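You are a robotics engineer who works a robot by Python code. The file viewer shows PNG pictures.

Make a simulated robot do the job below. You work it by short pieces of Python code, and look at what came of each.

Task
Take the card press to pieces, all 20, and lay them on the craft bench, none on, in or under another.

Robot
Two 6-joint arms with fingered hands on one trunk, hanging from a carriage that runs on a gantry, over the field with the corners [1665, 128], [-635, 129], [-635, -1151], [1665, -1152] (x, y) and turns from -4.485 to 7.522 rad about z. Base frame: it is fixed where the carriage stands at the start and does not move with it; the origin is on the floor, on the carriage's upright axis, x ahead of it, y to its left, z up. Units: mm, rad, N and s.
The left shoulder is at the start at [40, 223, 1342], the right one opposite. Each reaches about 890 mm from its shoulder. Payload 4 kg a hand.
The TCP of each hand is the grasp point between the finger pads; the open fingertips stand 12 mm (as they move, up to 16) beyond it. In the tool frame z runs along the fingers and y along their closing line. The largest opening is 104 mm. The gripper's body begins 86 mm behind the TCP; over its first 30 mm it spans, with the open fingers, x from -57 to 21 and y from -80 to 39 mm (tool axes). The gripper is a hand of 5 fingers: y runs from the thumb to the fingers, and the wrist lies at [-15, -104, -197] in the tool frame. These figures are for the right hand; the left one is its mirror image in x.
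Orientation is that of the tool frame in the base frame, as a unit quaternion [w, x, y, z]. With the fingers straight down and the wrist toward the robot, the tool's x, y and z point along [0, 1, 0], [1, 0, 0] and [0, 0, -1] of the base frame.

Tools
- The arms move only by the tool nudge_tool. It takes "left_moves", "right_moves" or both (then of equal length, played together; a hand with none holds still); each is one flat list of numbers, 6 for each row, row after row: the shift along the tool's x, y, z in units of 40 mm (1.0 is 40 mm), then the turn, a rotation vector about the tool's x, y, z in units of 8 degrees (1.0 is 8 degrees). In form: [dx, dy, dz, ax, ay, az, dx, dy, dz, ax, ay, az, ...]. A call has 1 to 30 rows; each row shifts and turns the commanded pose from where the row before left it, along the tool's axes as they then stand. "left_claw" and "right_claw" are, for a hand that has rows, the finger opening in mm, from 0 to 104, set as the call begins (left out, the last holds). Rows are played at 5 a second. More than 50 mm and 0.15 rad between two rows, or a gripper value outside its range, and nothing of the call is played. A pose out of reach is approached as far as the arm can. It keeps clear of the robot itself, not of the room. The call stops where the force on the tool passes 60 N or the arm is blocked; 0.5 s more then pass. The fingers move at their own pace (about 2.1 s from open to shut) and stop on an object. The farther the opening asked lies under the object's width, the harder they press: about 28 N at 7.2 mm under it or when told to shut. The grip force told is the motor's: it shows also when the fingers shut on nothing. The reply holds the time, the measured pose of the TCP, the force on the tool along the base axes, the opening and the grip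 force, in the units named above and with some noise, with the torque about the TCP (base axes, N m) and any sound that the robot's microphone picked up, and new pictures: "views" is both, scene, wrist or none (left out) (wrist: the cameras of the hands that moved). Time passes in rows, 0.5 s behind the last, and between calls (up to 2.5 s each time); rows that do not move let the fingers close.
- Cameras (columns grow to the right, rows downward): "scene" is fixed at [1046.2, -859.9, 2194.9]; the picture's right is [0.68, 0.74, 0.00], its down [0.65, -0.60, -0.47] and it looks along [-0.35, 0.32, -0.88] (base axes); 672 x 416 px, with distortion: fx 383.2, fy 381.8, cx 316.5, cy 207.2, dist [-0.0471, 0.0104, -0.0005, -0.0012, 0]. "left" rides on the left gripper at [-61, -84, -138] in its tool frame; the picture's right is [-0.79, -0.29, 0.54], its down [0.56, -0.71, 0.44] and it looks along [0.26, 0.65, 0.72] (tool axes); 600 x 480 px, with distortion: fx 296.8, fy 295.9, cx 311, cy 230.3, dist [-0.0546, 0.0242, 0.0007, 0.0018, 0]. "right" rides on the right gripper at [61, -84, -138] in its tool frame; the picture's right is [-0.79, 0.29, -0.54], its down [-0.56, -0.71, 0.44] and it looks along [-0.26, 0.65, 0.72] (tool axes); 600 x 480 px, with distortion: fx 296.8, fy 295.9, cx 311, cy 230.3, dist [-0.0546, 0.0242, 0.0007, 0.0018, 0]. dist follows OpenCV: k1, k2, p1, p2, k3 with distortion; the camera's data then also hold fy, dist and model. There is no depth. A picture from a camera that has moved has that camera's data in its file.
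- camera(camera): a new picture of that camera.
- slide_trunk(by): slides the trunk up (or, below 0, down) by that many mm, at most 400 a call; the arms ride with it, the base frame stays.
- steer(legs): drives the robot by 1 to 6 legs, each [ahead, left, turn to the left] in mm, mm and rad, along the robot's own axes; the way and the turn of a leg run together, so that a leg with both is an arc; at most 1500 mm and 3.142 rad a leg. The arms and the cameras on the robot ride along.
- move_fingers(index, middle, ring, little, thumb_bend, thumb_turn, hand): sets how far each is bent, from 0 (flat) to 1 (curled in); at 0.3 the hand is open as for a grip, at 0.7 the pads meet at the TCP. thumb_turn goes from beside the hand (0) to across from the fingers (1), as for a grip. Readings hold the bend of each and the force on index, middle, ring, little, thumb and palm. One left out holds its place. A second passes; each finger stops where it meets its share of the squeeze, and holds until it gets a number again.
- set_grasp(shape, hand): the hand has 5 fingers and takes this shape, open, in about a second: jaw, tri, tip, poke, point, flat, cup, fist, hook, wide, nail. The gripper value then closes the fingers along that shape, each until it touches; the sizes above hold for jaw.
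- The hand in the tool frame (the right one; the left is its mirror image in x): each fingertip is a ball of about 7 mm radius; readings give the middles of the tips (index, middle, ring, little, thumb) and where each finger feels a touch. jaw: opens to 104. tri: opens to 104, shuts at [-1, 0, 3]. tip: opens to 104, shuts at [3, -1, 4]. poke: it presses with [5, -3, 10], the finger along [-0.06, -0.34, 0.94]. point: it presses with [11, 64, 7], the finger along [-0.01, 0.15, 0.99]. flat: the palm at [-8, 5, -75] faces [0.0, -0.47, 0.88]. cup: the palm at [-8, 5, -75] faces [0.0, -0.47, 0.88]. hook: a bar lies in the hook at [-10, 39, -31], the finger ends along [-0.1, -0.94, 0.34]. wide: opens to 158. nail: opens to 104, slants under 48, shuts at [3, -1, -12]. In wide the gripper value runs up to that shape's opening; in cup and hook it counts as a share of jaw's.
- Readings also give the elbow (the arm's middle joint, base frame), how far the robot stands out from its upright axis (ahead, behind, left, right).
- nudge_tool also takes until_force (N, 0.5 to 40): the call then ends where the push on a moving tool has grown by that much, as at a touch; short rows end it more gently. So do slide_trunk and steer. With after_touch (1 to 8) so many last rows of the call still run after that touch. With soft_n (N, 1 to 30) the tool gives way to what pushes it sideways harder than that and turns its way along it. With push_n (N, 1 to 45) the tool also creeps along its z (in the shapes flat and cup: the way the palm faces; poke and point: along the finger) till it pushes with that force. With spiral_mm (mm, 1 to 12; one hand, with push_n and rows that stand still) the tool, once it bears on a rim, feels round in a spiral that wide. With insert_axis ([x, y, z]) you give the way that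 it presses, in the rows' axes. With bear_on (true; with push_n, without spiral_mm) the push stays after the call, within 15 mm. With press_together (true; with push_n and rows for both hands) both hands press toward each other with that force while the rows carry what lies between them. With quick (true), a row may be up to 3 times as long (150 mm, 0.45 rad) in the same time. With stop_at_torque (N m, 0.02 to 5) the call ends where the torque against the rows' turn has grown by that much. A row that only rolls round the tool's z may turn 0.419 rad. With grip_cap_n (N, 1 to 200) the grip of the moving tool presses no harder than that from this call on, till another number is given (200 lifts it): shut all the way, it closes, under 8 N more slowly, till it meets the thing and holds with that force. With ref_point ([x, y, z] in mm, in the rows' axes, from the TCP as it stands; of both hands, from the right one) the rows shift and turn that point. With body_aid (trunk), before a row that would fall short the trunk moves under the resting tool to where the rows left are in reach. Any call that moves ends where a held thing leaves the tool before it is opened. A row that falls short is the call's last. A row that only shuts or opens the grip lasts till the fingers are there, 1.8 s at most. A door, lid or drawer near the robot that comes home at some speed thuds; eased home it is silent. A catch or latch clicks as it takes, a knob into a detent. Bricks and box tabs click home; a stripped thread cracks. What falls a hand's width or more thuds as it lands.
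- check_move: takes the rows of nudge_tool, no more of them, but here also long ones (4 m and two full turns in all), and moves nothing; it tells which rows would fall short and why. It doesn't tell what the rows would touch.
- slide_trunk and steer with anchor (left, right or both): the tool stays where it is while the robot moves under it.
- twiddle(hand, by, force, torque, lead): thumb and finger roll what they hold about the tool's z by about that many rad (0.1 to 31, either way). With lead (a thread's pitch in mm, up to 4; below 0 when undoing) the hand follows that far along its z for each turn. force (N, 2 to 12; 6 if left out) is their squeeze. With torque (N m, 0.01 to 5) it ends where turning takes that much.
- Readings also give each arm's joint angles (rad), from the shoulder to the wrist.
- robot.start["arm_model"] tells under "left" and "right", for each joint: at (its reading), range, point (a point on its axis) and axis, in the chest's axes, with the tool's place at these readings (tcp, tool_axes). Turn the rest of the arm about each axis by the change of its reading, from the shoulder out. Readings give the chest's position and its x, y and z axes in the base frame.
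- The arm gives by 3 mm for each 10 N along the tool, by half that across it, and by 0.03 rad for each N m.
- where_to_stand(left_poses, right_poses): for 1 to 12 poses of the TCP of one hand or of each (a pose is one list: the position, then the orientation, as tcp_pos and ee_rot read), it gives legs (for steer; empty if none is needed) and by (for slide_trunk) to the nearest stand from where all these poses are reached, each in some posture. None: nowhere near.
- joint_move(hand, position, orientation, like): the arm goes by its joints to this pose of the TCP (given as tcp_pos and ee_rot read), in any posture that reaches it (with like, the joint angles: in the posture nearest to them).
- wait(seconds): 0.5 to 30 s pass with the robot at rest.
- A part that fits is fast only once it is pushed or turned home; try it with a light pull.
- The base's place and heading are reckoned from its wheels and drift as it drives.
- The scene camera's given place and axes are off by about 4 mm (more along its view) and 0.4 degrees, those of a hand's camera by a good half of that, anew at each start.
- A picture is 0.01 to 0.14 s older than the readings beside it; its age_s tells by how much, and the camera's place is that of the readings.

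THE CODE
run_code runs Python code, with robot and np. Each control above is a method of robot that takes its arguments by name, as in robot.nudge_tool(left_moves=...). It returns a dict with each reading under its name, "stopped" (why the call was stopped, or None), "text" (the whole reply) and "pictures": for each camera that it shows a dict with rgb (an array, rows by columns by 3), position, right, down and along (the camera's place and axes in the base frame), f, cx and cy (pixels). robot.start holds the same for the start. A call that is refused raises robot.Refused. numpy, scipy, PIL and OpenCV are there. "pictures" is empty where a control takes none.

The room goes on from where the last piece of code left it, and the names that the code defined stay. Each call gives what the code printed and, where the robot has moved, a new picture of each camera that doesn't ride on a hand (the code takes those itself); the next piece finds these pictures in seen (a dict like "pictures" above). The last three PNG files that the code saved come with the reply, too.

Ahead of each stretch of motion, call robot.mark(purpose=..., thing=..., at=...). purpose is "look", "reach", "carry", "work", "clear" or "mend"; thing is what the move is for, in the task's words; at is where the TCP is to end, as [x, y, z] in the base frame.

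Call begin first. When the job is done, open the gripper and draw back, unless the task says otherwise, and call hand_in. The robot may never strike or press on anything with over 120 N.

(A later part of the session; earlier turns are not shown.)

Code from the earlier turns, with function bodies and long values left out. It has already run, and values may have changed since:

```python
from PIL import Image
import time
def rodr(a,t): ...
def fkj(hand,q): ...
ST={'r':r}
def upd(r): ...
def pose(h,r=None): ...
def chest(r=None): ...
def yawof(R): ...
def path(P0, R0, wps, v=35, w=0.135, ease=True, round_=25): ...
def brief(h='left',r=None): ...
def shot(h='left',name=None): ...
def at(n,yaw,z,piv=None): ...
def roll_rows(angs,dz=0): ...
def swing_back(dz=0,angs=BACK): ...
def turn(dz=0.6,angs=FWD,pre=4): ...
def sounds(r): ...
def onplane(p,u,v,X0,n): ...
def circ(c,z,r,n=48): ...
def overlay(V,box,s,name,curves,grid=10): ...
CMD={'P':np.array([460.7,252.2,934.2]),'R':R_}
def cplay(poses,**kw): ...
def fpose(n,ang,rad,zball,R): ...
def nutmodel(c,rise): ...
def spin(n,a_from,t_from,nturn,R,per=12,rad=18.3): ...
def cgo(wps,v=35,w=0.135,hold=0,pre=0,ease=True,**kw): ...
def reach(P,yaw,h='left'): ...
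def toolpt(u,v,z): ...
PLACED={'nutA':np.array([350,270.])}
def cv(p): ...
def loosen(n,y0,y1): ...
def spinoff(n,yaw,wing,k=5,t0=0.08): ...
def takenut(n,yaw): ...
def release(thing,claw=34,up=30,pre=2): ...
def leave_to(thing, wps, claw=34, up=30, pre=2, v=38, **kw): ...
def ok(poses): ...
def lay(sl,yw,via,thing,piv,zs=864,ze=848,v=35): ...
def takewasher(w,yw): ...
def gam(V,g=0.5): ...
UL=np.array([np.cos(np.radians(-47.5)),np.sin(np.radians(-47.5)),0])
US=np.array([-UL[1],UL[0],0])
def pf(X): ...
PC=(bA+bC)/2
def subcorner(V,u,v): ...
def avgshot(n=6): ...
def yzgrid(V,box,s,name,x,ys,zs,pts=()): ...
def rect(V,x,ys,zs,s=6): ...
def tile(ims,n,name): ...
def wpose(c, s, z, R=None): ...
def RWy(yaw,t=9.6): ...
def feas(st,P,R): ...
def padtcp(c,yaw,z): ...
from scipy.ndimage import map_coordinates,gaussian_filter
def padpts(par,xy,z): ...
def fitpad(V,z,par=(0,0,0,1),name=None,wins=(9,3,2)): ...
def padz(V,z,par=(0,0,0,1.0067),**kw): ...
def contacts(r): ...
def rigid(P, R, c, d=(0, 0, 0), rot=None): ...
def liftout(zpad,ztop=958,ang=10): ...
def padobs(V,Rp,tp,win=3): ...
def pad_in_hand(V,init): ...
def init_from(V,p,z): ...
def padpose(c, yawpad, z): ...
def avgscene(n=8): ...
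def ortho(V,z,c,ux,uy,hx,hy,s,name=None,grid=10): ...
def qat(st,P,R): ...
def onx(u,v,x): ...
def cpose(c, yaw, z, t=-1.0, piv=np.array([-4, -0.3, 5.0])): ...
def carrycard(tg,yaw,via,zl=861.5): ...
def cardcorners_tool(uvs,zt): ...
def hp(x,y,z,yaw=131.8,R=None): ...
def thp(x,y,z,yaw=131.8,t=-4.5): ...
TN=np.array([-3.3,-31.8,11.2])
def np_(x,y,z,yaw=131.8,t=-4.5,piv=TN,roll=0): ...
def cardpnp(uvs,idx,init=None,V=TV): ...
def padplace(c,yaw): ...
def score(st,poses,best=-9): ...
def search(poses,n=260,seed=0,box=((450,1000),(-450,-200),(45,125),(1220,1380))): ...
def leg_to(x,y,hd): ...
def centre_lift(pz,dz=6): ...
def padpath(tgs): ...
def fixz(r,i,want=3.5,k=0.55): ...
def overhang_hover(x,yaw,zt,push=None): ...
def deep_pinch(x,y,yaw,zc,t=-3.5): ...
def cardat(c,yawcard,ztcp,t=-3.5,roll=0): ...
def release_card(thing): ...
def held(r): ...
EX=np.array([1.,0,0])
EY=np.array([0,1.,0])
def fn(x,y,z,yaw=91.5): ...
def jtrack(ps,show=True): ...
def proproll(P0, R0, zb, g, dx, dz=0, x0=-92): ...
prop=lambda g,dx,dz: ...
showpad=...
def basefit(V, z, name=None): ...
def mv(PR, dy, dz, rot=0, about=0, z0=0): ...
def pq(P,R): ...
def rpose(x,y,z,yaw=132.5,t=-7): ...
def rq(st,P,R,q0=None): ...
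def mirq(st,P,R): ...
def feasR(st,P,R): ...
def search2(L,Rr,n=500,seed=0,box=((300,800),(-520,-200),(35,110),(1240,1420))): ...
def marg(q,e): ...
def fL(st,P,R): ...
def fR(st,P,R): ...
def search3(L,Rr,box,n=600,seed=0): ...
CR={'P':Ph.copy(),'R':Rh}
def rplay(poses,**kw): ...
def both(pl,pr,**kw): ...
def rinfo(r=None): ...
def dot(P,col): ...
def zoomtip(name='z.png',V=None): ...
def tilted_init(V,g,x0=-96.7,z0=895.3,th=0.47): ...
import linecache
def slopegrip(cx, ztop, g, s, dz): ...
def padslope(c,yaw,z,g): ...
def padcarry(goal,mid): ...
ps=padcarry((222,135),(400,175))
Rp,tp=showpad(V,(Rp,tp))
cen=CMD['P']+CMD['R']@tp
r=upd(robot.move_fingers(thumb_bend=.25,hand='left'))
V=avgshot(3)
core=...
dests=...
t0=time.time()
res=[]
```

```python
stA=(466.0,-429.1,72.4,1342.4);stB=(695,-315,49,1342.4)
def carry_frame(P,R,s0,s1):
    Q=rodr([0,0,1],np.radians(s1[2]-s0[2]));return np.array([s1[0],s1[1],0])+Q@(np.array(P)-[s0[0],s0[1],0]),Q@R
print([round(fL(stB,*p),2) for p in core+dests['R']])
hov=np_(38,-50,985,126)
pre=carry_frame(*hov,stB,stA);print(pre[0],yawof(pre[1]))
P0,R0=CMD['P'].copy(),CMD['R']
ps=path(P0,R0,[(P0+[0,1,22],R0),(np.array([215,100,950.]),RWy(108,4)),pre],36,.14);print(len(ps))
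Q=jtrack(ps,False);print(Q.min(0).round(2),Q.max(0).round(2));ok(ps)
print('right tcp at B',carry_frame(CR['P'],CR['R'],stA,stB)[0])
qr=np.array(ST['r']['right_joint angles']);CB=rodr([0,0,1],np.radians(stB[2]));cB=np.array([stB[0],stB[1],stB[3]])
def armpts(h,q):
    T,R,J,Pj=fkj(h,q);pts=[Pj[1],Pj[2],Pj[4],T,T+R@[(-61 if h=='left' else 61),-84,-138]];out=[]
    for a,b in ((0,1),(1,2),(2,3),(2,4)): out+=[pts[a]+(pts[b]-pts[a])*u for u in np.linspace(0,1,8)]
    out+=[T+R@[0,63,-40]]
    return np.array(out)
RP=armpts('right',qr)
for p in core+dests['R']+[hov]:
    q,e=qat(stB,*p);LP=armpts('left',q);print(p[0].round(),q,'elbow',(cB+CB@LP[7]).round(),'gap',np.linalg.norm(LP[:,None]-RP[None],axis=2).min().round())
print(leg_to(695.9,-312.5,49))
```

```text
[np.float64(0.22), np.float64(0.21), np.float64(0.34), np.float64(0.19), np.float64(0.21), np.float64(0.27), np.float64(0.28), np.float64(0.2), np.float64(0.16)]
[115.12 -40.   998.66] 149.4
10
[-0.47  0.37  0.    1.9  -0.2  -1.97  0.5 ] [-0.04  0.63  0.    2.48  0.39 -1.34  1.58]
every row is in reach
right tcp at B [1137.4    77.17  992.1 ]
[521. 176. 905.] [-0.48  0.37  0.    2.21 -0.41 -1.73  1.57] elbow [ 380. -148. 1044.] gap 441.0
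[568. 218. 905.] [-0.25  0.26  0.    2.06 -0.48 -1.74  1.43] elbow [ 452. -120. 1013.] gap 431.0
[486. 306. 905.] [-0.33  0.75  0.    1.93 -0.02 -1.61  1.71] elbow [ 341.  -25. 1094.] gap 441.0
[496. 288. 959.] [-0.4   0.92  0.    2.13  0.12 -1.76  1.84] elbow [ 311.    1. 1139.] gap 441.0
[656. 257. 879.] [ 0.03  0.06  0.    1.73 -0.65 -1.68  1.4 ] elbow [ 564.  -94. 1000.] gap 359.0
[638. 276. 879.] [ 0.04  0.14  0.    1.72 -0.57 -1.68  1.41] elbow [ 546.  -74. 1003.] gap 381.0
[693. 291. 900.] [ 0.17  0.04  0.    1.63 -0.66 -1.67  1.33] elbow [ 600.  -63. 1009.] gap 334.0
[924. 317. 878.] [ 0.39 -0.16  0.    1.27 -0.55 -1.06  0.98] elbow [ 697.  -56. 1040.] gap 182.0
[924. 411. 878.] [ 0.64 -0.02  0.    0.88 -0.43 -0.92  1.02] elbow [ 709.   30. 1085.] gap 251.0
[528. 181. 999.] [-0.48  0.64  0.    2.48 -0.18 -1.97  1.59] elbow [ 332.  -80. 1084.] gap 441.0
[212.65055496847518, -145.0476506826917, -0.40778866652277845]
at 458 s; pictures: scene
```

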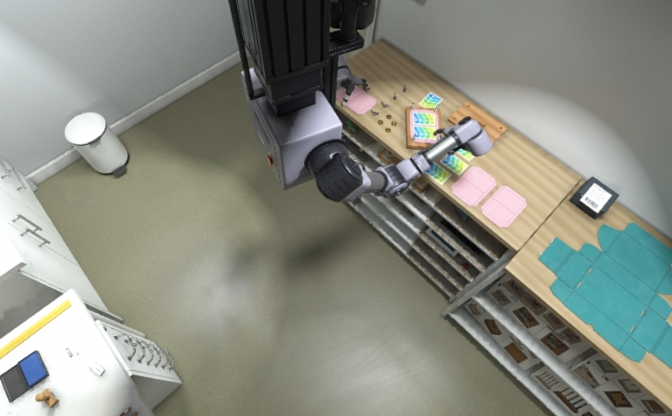

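```python
hov=np_(38,-5,976,120)
pre=carry_frame(*hov,stB,stA);print(pre[0],yawof(pre[1]),qat(stB,*hov))
ps=path(P0,R0,[(P0+[0,1,22],R0),(np.array([208,85,945.]),RWy(110,3)),pre],36,.14);print(len(ps))
Q=jtrack(ps,False);print(Q.min(0).round(2),Q.max(0).round(2))
if ok(ps):
    robot.mark(purpose='reach',thing='fifth card',at=[float(v) for v in np_(38,-55,890,132.5)[0]])
    r=cplay(ps,grip_cap_n=200);brief()
    r=upd(robot.set_grasp(shape='tri',hand='left'))
    c0,C0=chest();r=upd(robot.steer(legs=[leg_to(695.9,-312.5,49)]));c1,C1=chest()
    print(r['time_s'],r['robot x, y, heading'],c1)
    def ride(c0,C0,c1,C1):
        a=np.arctan2(C1[1,0],C1[0,0])-np.arctan2(C0[1,0],C0[0,0]);Q=rodr([0,0,1],a)
        for D in (CMD,CR): D['P']=np.r_[c1[:2],0]+Q@(D['P']-np.r_[c0[:2],0]);D['R']=Q@D['R']
    ride(c0,C0,c1,C1);print(CMD['P'],pose('left')[0],CR['P'],pose('right')[0])
    V=avgshot(6);Image.fromarray(V['rgb']).resize((1200,960),Image.BICUBIC).save('l.png')
    ortho(V,888,PC,UL,US,125,95,4.5,'o.png');print(basefit(V,888))
```

```text
[134.99   3.96 989.66] 143.39999999999998 (array([-0.3 ,  0.47,  0.  ,  2.36, -0.28, -1.89,  1.31]), 0.0)
9
[-0.29  0.38  0.    1.9  -0.28 -1.89  0.5 ] [-0.05  0.49  0.    2.35  0.39 -1.34  1.3 ]
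every row is in reach
t 460.6 P [133.1   7.  990. ] yaw 143.3 z [-0.06  0.05 -1.  ] w 136.1 grip 0.1 F [0.0, -0.3, 1.1] T [0.01, 0.02, -0.01] ff [0.0, 0.1, 0.1, 0.1, 0.0, 0.1]
463.6 [697.5, -317.9, 0.852] [ 696.8 -318.5 1341.7]
[568.51 211.26 989.66] [567.3 216.1 988.4] [1141.78   70.73  992.1 ] [1142.6   72.6  992.7]
{'right': 111.20344117527934, 'top': 73.5011734820303, 'bot': -77.74776168792765}
at 464 s; pictures: scene, l.png, o.png
```

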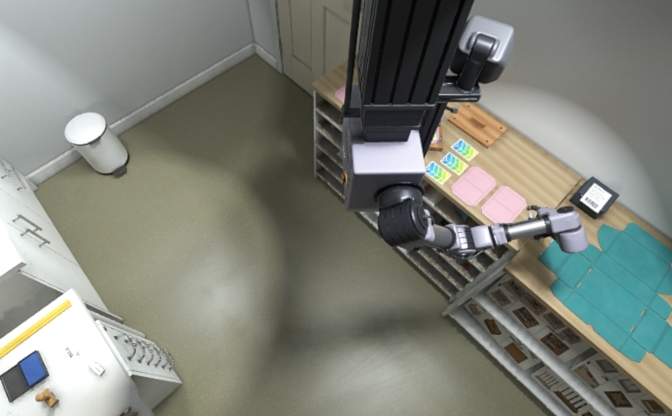

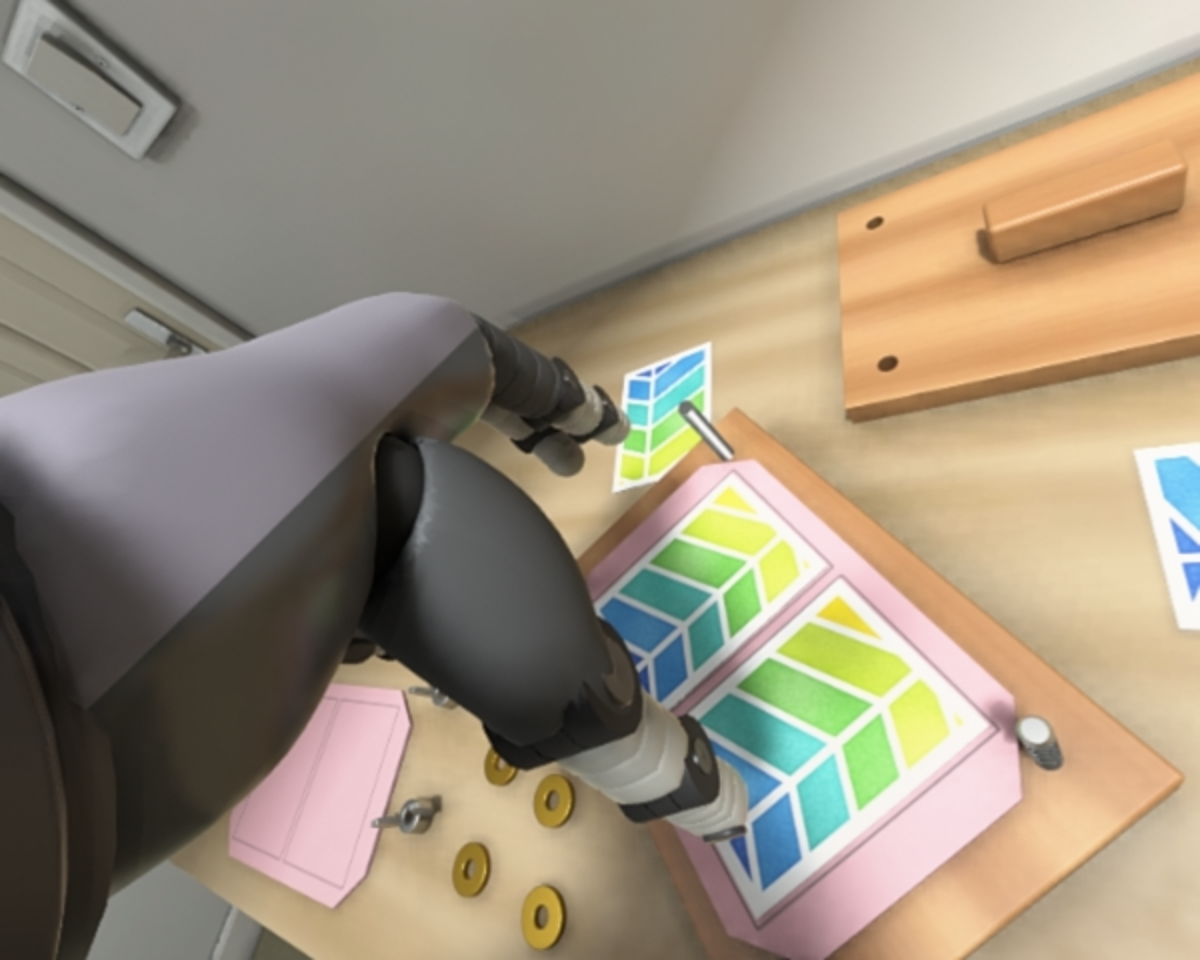

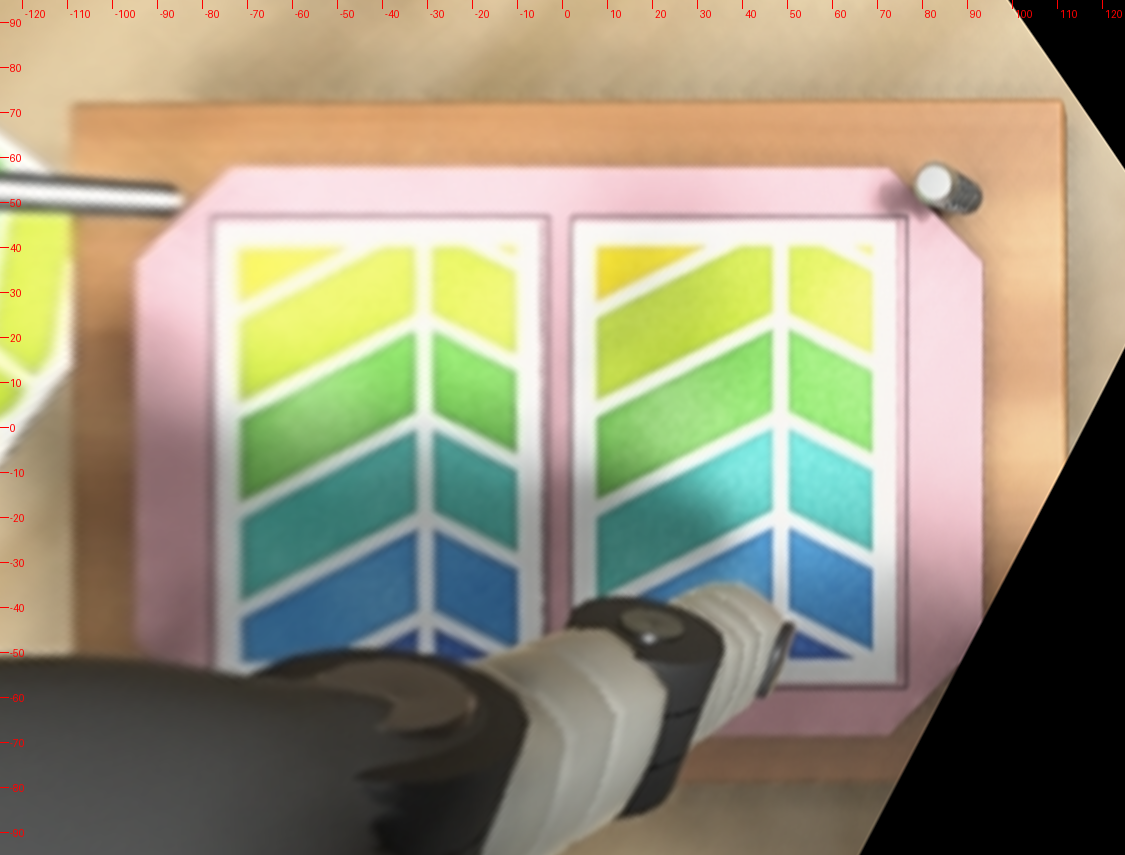

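```python
pz=padz(V,891.5,(0,-3,0,1.0067));print(pz)
zb=pz[1]-3.1
im=ortho(V,zb,PC,UL,US,125,95,4).astype(float);xs=np.arange(-125,125,.25);ys=np.arange(95,-95,-.25)
def edg(prof,xs,c,w=4):
    m=np.abs(xs-c)<w;g=np.abs(np.gradient(gaussian_filter(prof,1)));i=np.where(m)[0][np.argmax(g[m])];w_=g[i-3:i+4];return round(float((xs[i-3:i+4]*w_).sum()/w_.sum()),2)
L=lambda a,b,v:(v>a)&(v<b)
f=im[...,1]
print('left',edg(f[L(-40,10,ys)].mean(0),xs,-108.5),'right',edg(f[L(10,60,ys)].mean(0),xs,110.5),'topL',edg(f[:,L(-100,-60,xs)].mean(1),ys,72.7),'topR',edg(f[:,L(60,100,xs)].mean(1),ys,72.7),'bot',edg(f[:,L(35,65,xs)].mean(1),ys,-78))
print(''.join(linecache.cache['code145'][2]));print(TN)
```

```text
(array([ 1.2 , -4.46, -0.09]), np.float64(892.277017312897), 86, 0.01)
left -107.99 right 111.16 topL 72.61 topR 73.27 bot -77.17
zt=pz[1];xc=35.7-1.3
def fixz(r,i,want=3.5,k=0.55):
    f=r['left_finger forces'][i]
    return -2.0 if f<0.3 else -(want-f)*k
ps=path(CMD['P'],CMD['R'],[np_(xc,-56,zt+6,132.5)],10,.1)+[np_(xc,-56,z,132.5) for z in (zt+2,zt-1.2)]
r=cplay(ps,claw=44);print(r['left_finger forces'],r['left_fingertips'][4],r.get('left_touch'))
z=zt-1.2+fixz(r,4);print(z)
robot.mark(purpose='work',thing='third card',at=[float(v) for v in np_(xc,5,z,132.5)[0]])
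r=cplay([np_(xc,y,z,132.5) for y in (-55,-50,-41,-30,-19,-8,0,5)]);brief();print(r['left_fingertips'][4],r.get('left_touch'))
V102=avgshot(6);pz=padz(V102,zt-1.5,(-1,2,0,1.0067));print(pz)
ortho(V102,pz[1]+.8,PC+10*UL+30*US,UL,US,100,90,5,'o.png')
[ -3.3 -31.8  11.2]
at 464 s; pictures: none, as the robot has not moved
```

```python
for D in (CMD,CR): D['P']=D['P']-(1.6*UL-2.1*US+[0,0,.8])
zt=891.4;xc=38.5-1.3;y0=-58
ps=path(CMD['P'],CMD['R'],[np_(xc,-48,935,130),np_(xc,y0,zt+8,132.5)],24,.1)+[np_(xc,y0,z,132.5) for z in (zt+3,zt-1.2)]
print(len(ps))
if ok(ps):
    r=cplay(ps,claw=44);print(r['left_width'],r['left_finger forces'],r['left_fingertips'][4],r.get('left_touch'))
    V=avgshot(4);pz=padz(V,zt,(-.4,-2.3,0,1.0067));print(pz)
    Image.fromarray(V['rgb']).resize((1200,960),Image.BICUBIC).save('l.png');ortho(V,zt+.8,PC+10*UL,UL,US,100,90,5,'o.png')
```

```text
8
every row is in reach
44.4 [0.0, 0.1, 0.0, 0.1, 2.6, 0.0] [0.1, -29.0, 3.0] [None, None, None, None, [-4.4, -32.9, 11.9]]
(array([-0.43, -2.26, -0.16]), np.float64(890.874939954994), 111, 0.19)
at 468 s; pictures: scene, l.png, o.png
```

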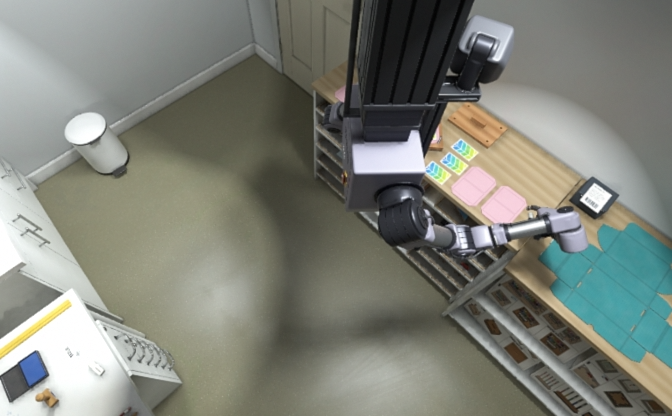

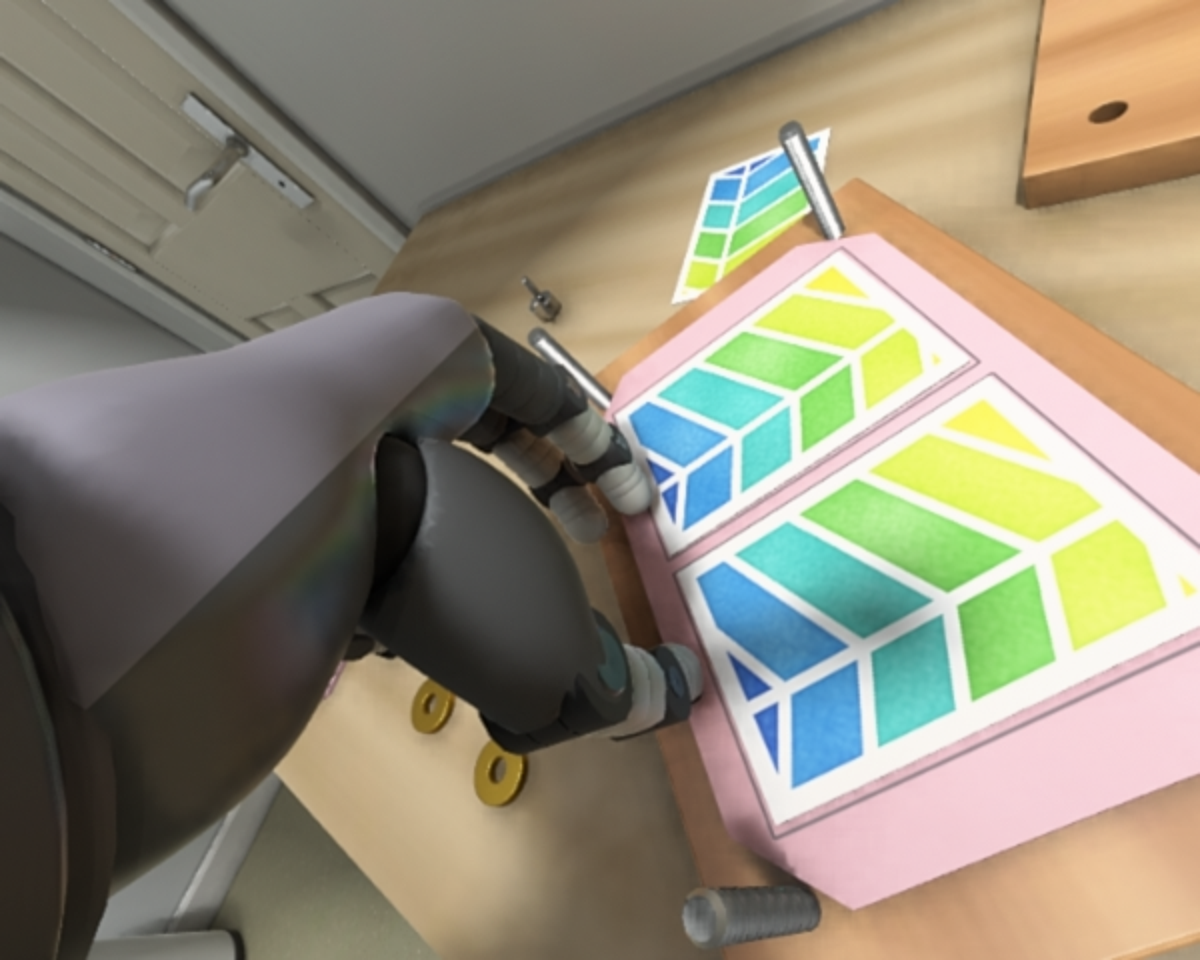

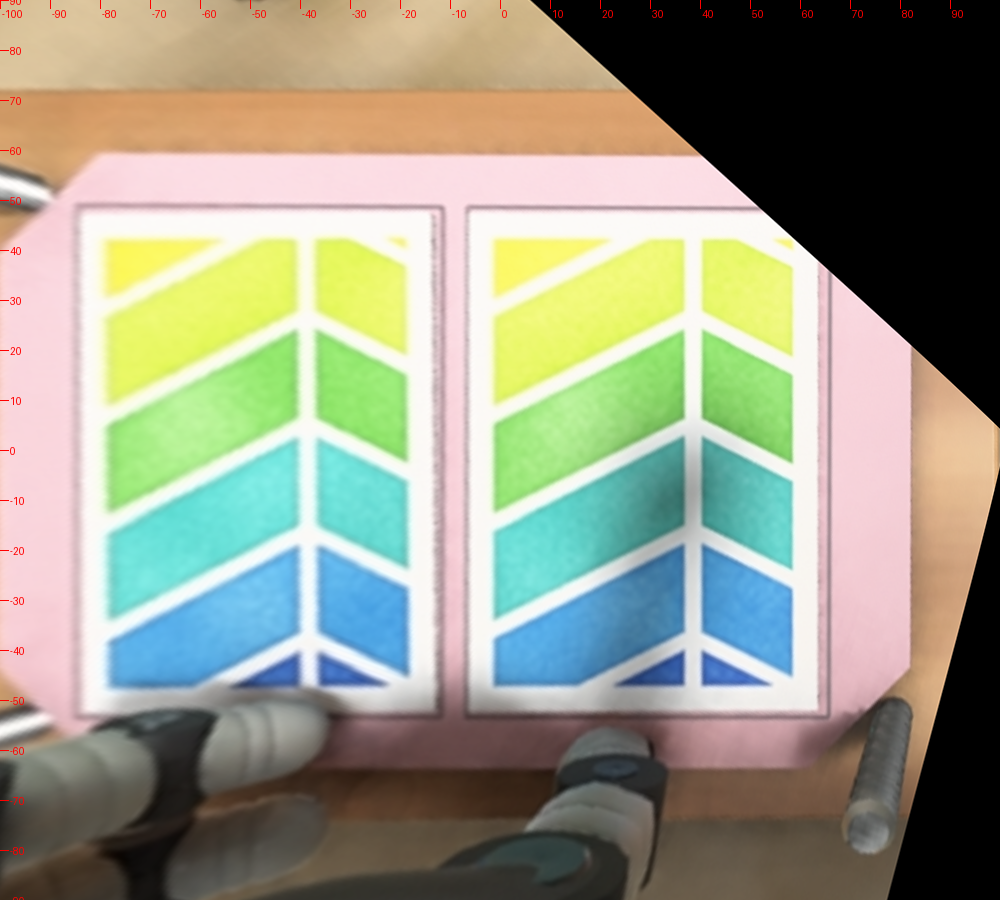

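```python
z=zt-1.2+fixz(r,4);print(z)
robot.mark(purpose='work',thing='fifth card',at=[float(v) for v in np_(xc,7,z,132.5)[0]])
r=cplay([np_(xc,y,z,132.5) for y in (-56.5,-51,-42,-31,-20,-9,-1,4)]);brief();print(r['left_fingertips'][4],r.get('left_touch'))
V=avgshot(6);pz=padz(V,zt-.8,(-.4,2,0,1.0067));print(pz)
ortho(V,pz[1]+.8,PC+10*UL+30*US,UL,US,100,90,5,'o.png');
```

```text
889.7049999999999
t 470.3 P [564.  217.8 906.1] yaw 132.2 z [-0.05  0.05 -1.  ] w 43.8 grip 0.0 F [-1.5, -0.4, 4.7] T [-0.09, -0.13, -0.04] ff [0.1, 0.0, 0.0, 0.0, 4.7, 0.1]
[-0.5, -30.6, 4.9] [None, None, None, None, [-5.0, -34.1, 12.6]]
(array([-0.72, -2.32,  0.02]), np.float64(889.644351789816), 63, 0.04)
at 470 s; pictures: scene, o.png
```

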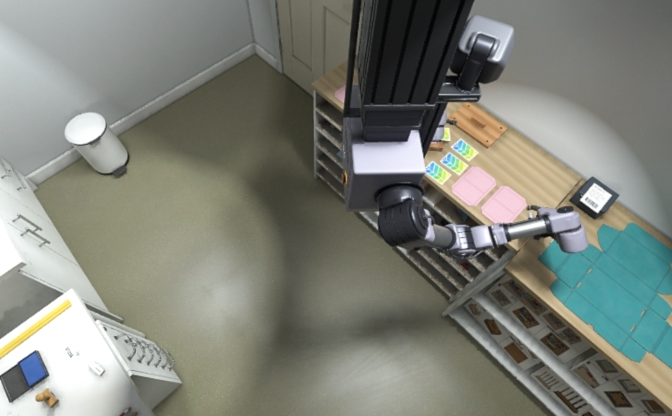

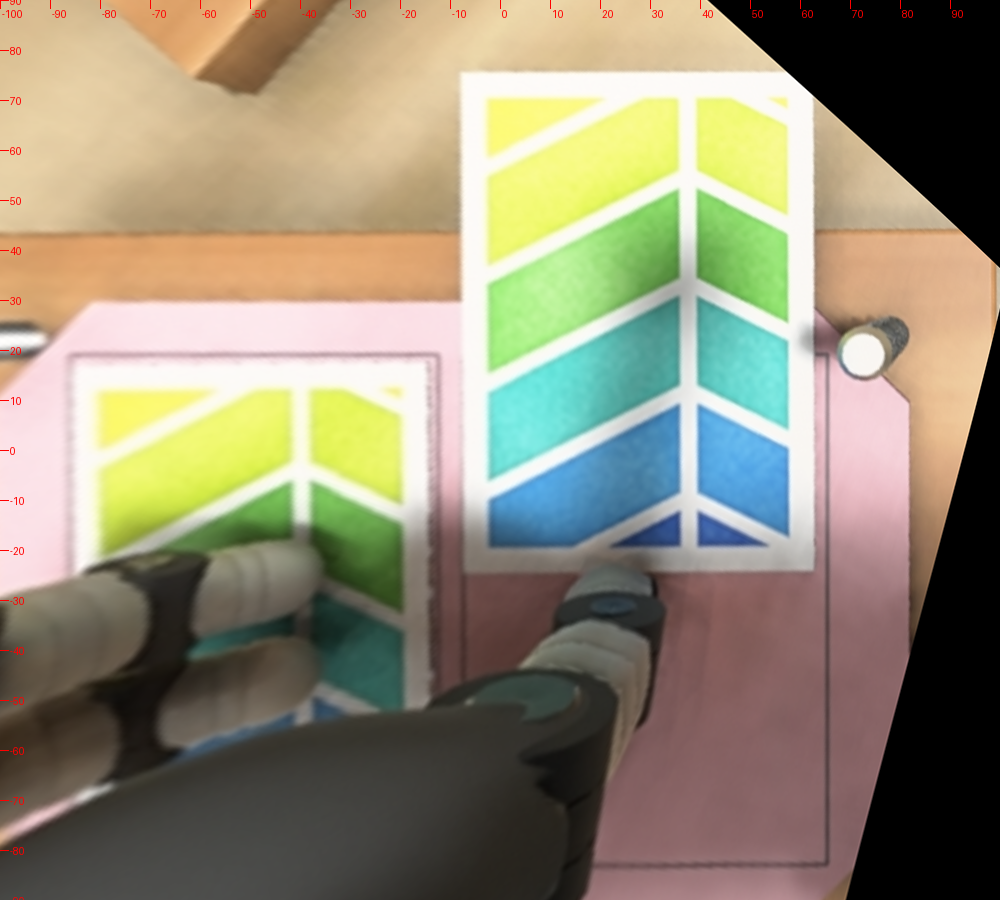

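```python
robot.mark(purpose='work',thing='fifth card',at=[float(v) for v in np_(xc,5.8,z,132.5)[0]])
r=cplay([np_(xc,5.8,z+.4,132.5)])
robot.mark(purpose='reach',thing='fifth card',at=[float(v) for v in hp(37.4,94,880)[0]])
ps=overhang_hover(37.4,132.5,zt);ps[0]=(ps[0][0]-1.5*US,ps[0][1])
r=cplay(ps,claw=86);brief();print(r['left_fingertips'])
V=avgshot(6);pz=padz(V,zt,(-.5,-2.3,0,1.0067));print(pz)
ortho(V,zt+.6,PC+30*UL+60*US,UL,US,80,80,6,'o.png');
```

```text
t 473.0 P [653.8 257.1 908.9] yaw 132.5 z [ 0. -0. -1.] w 83.4 grip 0.1 F [0.4, -0.2, -0.3] T [0.02, 0.0, 0.0] ff [0.0, 0.1, 0.0, 0.1, 0.1, 0.0]
[[-9.9, 50.0, 3.7], [10.0, 49.6, 4.9], [25.8, -6.9, -54.7], [42.3, -8.7, -62.4], [-0.4, -50.8, 3.1]]
(array([-0.69, -1.27, -0.16]), np.float64(891.4850155943221), 38, 0.03)
at 473 s; pictures: scene, o.png
```

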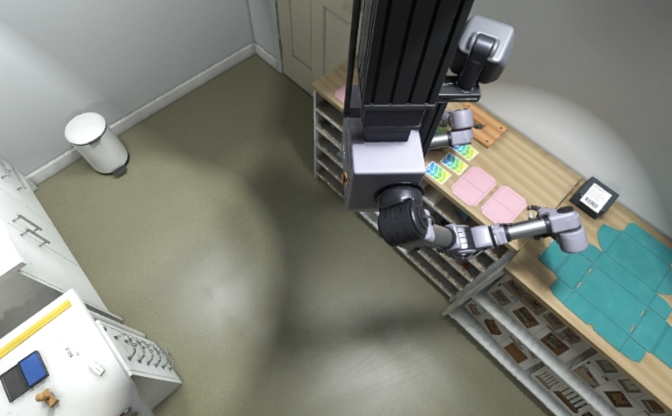

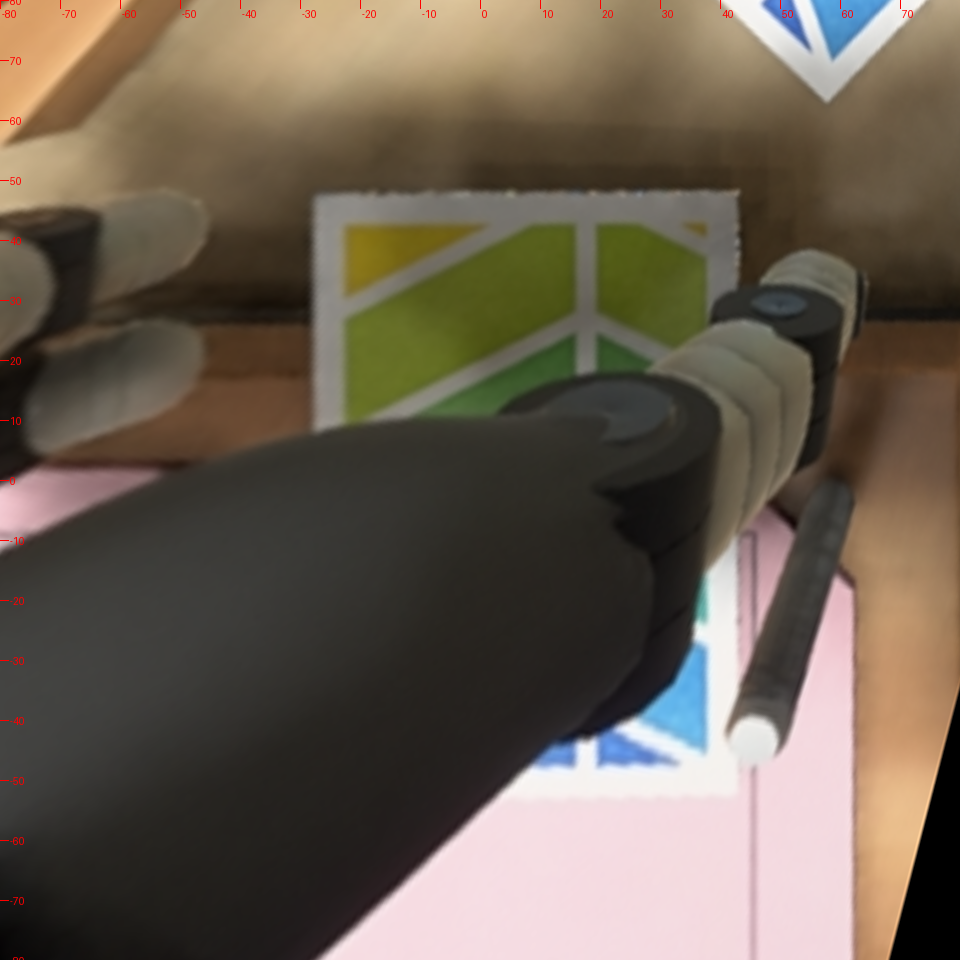

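```python
r=deep_pinch(37.6,94.5,132.6,891.9);brief();print(r['left_fingertips'],r.get('left_touch'))
if held(r):
    robot.mark(purpose='carry',thing='fifth card',at=[924.,317.,877.])
    P,R=CMD['P'].copy(),CMD['R']
    r=cplay([(P+[0,0,5]+2*US,R),(P+[0,0,13]+10*US,R)]);print(r.get('left_touch'),r['left_finger forces'])
V=cv(shot());Image.fromarray(V['rgb']).resize((1200,960),Image.BICUBIC).save('l.png')
```

```text
[0.0, 0.0, 0.0, 0.0, 0.0, 0.1] 83.4
t 476.0 P [654.  259.1 882.6] yaw 132.5 z [-0.04  0.04 -1.  ] w 52.7 grip 3.2 F [-0.1, 0.2, 0.2] T [0.01, 0.0, -0.06] ff [3.6, 0.2, 0.0, 0.1, 3.8, 0.0]
[[-8.4, 35.7, 4.0], [10.2, 31.6, 4.4], [26.9, -5.8, -62.1], [42.1, -8.1, -68.3], [-0.5, -33.3, 2.8]] [[-9.6, 36.0, -9.1], None, None, None, [0.2, -34.8, -17.1]]
[[-9.5, 36.1, -8.8], None, None, None, [0.2, -34.4, -16.5]] [3.9, 0.2, 0.0, 0.1, 4.1, 0.1]
at 477 s; pictures: scene, l.png
```

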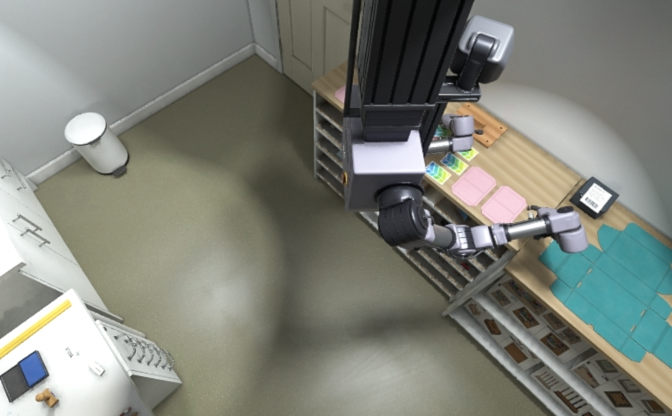

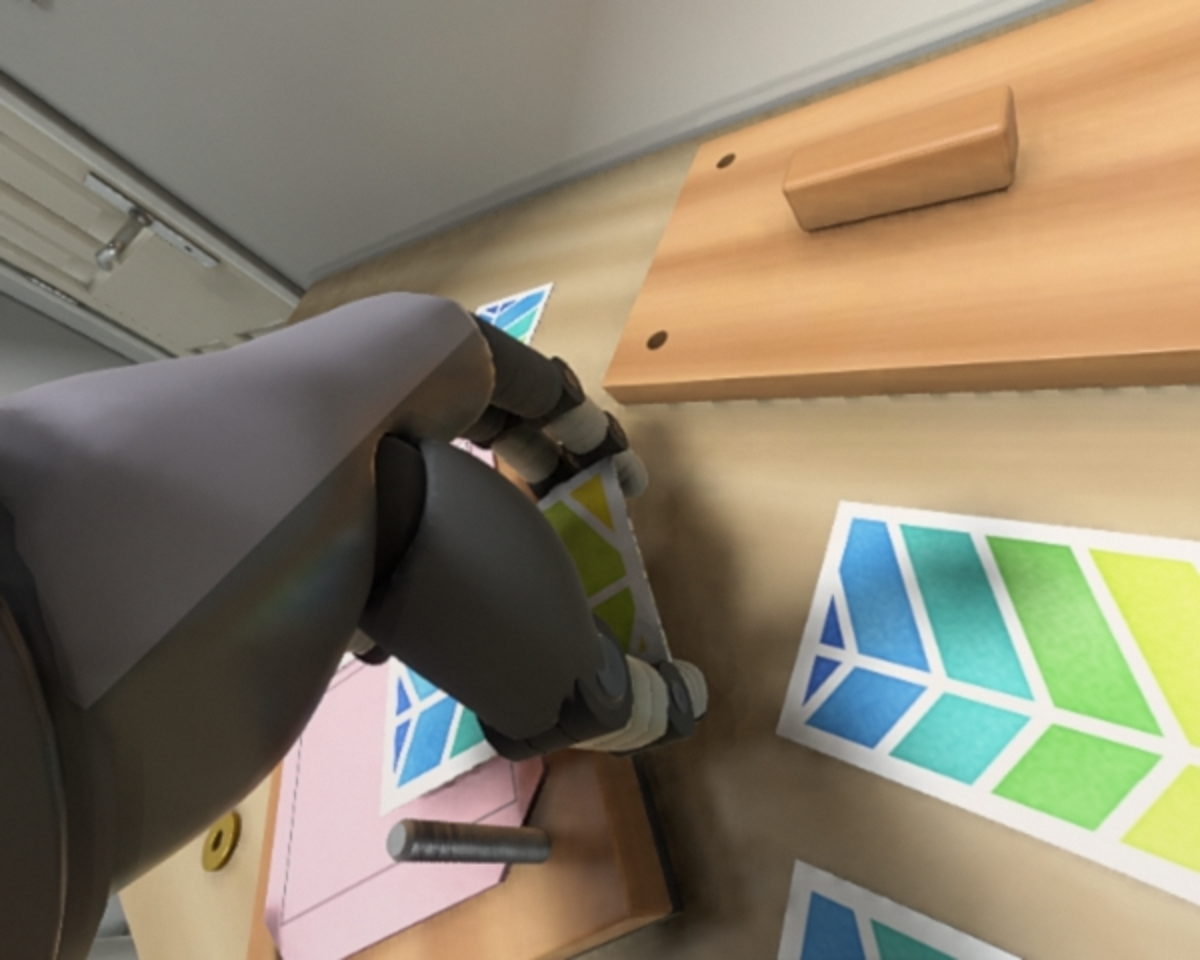

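```python
x,C,e=cardpnp([(306.5,230.5),(334.5,328.5),(191,406.5)],[0,1,2],np.array([0,0,0,35,0,-13.]));print(C.round(1),x[3:].round(1),e)
cc=np.array([36,3.5,-12.5]);skew=3.5
P,R=CMD['P'].copy(),CMD['R']
tg=(888,330)
wps=[(P+52*US+8*UL+[0,0,8],R),cardat((765,298),106,912),cardat((850,322),94,902,roll=-5),cardat((884,329),90,889,t=-2.5,roll=-10),cardat(tg,90,882.5,t=-2,roll=-12.5)]
ps=path(P,R,wps,30,0.12)+[cardat(tg,90,877.5,t=-2,roll=-13)]
print(len(ps))
for P_,R_ in ps[-3:]: print([(P_+R_@c_).round(1) for c_ in C],[(P_+R_@np.array(r['left_fingertips'][i]))[2].round(1) for i in (0,1,4)])
Q=jtrack(ps,False);print(Q.min(0).round(2),Q.max(0).round(2));ok(ps)
```

```text
[[ -9.5  39.   -3.9]
 [ -8.1 -30.8 -13.6]
 [ 91.8 -28.8 -13.6]
 [ 90.4  41.   -3.9]] [41.2  5.1 -8.7] [ 0.  0.  0.  0.  0. -0.]
12
[array([924.6, 366.9, 897.4]), array([926.4, 296.7, 903.6]), array([827.9, 292.8, 887.1]), array([826.1, 363. , 880.9])] [np.float64(889.6), np.float64(885.6), np.float64(886.0)]
[array([932. , 368.2, 889.7]), array([932.9, 298. , 896.4]), array([835.3, 294.8, 874.9]), array([834.5, 365. , 868.2])] [np.float64(882.0), np.float64(877.1), np.float64(878.7)]
[array([932. , 368.2, 884.8]), array([932.8, 298. , 891.5]), array([835.4, 294.8, 869.1]), array([834.7, 365. , 862.4])] [np.float64(877.1), np.float64(872.0), np.float64(873.7)]
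[ 0.09 -0.14  0.    1.23 -0.7  -1.69  0.96] [ 0.43  0.07  0.    1.72 -0.52 -1.05  1.34]
every row is in reach
at 477 s; pictures: scene
```

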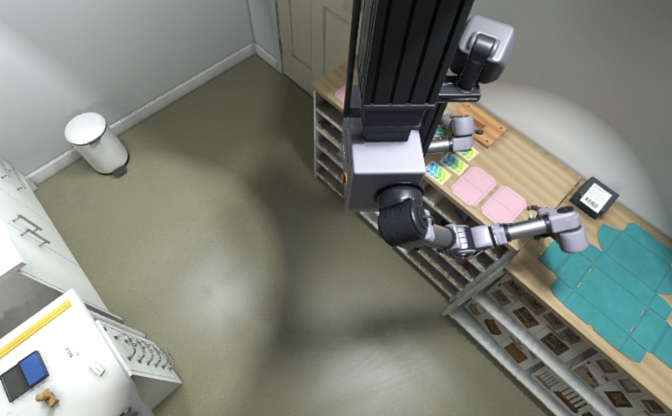

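```python
wps=[(P+52*US+8*UL+[0,0,8],R),cardat((765,298),106,912),cardat((852,322),94,902,roll=-5),cardat((888,329),90,889,t=-3.5,roll=-10),cardat((892,330),90,882,t=-3.5,roll=-12.5)]
ps=path(P,R,wps,30,0.12)+[cardat((892,330),90,876.8,t=-3.5,roll=-13)]
r=cplay(ps);brief();print(r.get('left_touch'),r['left_joint angles'])
V=cv(shot());Image.fromarray(V['rgb']).resize((1200,960),Image.BICUBIC).save('l0.png')
if held(r):
    r=release_card('fifth card');PLACED['card5']=(895,330)
    V=avgshot(4);Image.fromarray(V['rgb']).resize((1200,960),Image.BICUBIC).save('l.png')
    ortho(V,861,(900,360),EX,EY,180,180,2.5,'o.png',20)
```

```text
t 479.8 P [929.9 330.3 877.2] yaw 92.9 z [ 0.23  0.07 -0.97] w 52.7 grip 2.7 F [0.4, 0.0, 0.0] T [0.01, 0.01, -0.05] ff [3.3, 0.2, 0.1, 0.1, 3.3, 0.0]
[[-9.3, 36.1, -9.5], None, None, None, [-1.7, -33.8, -17.0]] [0.414, -0.14, 0.0, 1.227, -0.546, -1.026, 0.997]
86.0 [0.1, 0.0, 0.0, 0.0, 0.0, 0.0]
at 481 s; pictures: scene, l0.png, l.png, o.png
```

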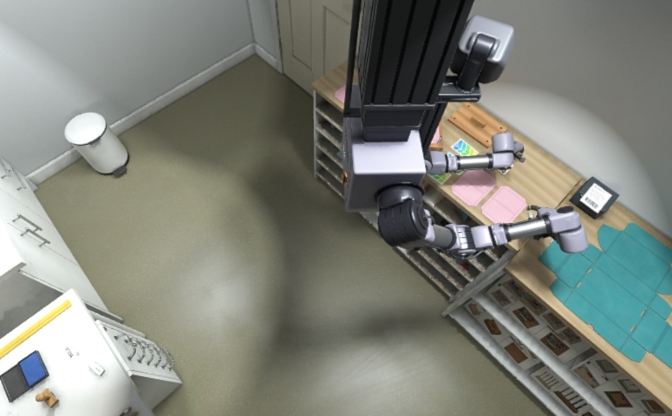

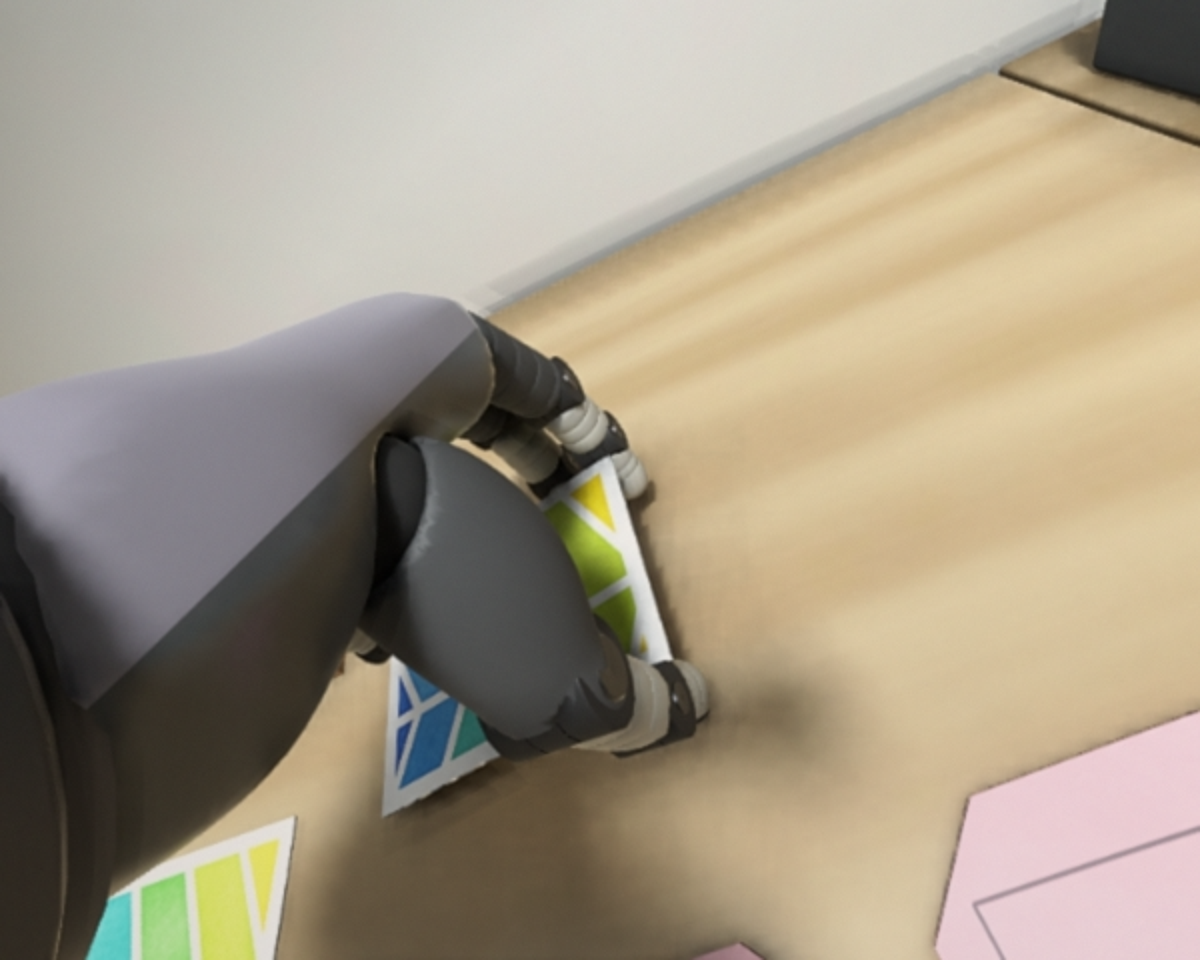

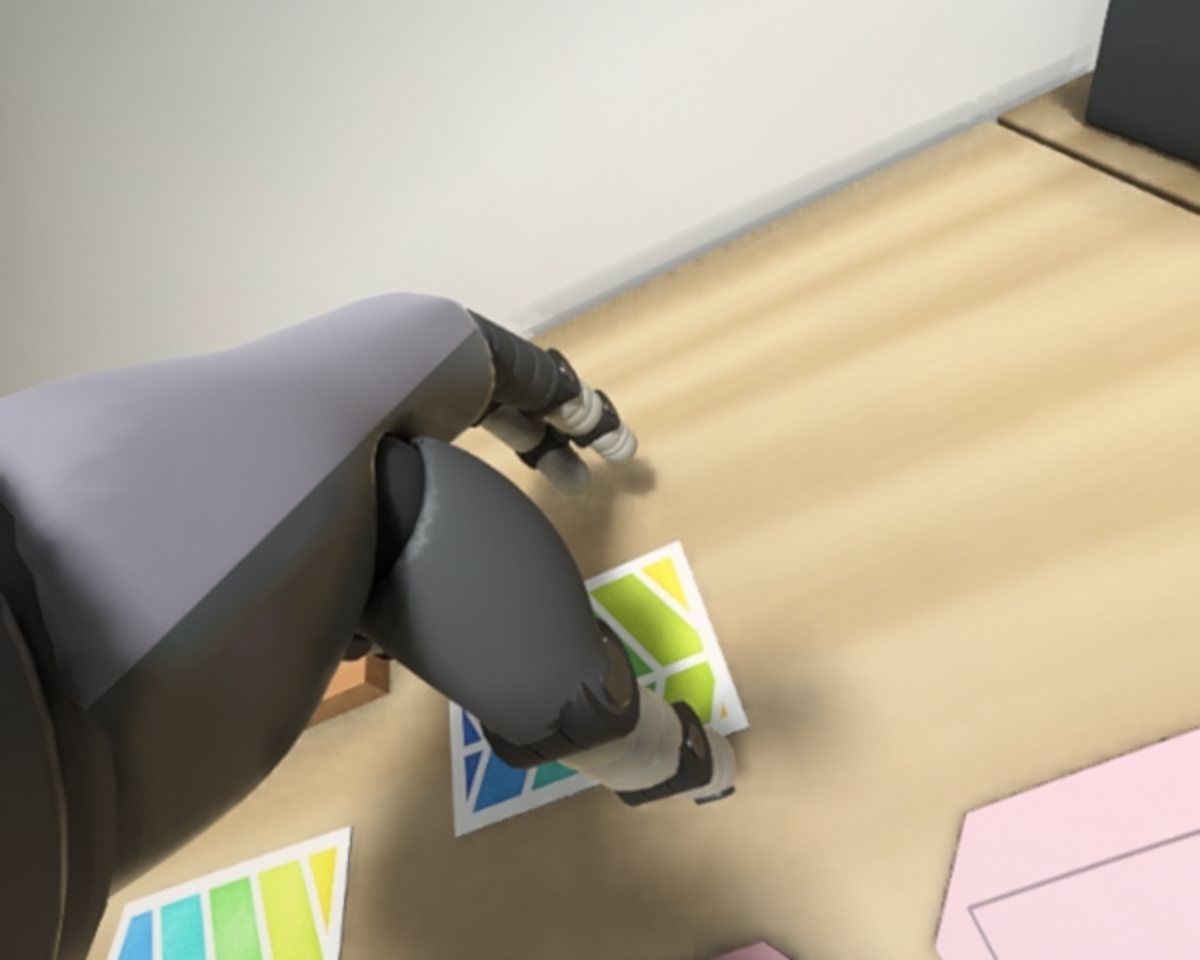

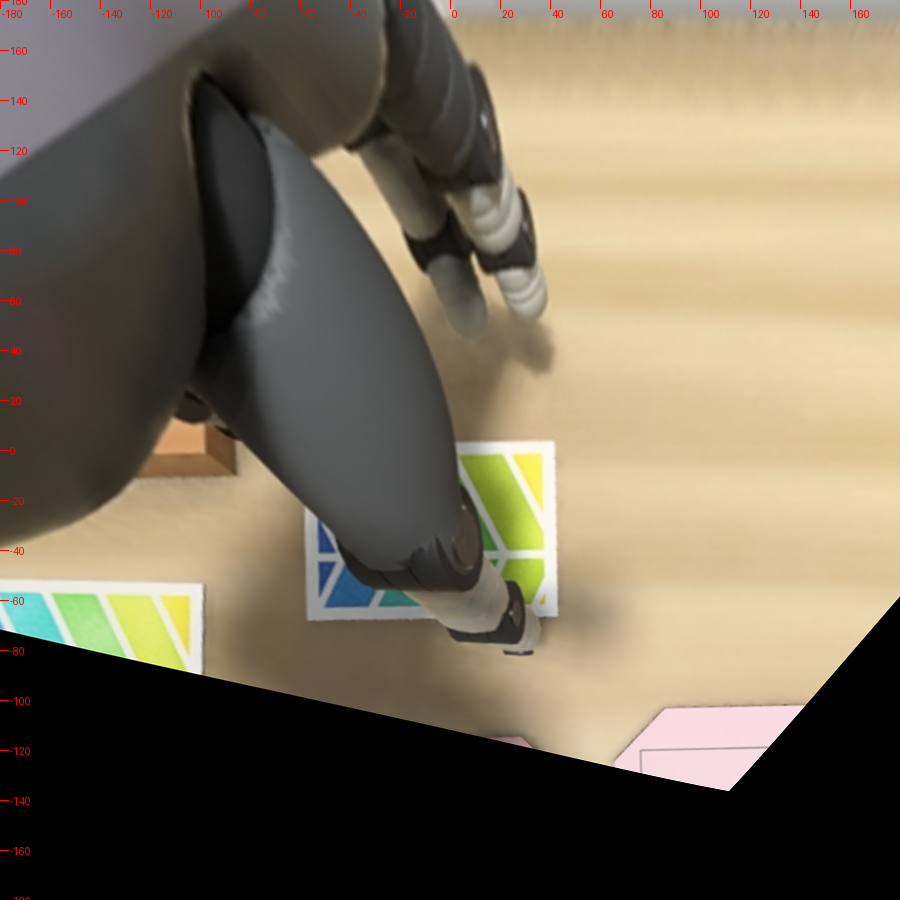

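```python
robot.mark(purpose='reach',thing='sixth card',at=[float(v) for v in np_(-81.5,2.2,zt,132.5)[0]])
P,R=CMD['P'].copy(),CMD['R']
wps=[(np.array([880,318,942.]),RWy(98,-3.5)@rodr([0,1,0],np.radians(-9))),(np.array([700,285,962.]),RWy(116,-4)@rodr([0,1,0],np.radians(-3))),np_(-50,20,946,129),np_(-78,4,922,132),np_(-81.5,2.2,zt+8,132.5)]
ps=path(P,R,wps,38,.13)+[np_(-81.5,2.2,z_,132.5) for z_ in (zt+3,zt-1.2)]
for P_,R_ in ps: print(pf(P_).round(),end=' ')
if ok(ps):
    r=cplay(ps,claw=44);brief();print(r['left_joint angles'],r['left_fingertips'][4],r.get('left_touch'))
    V=avgshot(6);pz=padz(V,zt-.5,(-.5,-2.3,0,1.0067));print(pz)
    ortho(V,pz[1]+.8,PC-40*UL,UL,US,90,90,5.5,'o.png')
```

```text
[163. 335. 912.] [149. 311. 934.] [132. 283. 944.] [114. 253. 948.] [ 95. 224. 952.] [ 76. 194. 956.] [ 58. 164. 960.] [ 36. 136. 962.] [ 11. 111. 961.] [-14.  86. 961.] [-39.  61. 960.] [-64.  36. 960.] [-88.  14. 953.] [-110.    0.  930.] [-112.   -1.  913.] [-112.   -1.  908.] [-112.   -1.  904.] every row is in reach
t 485.0 P [483.8 307.5 903.6] yaw 132.2 z [-0.05  0.06 -1.  ] w 42.6 grip 0.1 F [0.0, -0.6, 3.8] T [-0.1, -0.15, -0.02] ff [0.1, 0.1, 0.0, 0.0, 5.0, 0.0]
[-0.368, 0.803, 0.0, 1.936, 0.031, -1.585, 1.754] [0.1, -30.2, 3.4] [None, None, None, None, [-4.1, -33.3, 12.5]]
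(array([ 2.83, -3.61,  0.01]), np.float64(891.4205159045775), 37, 0.03)
at 485 s; pictures: scene, o.png
```

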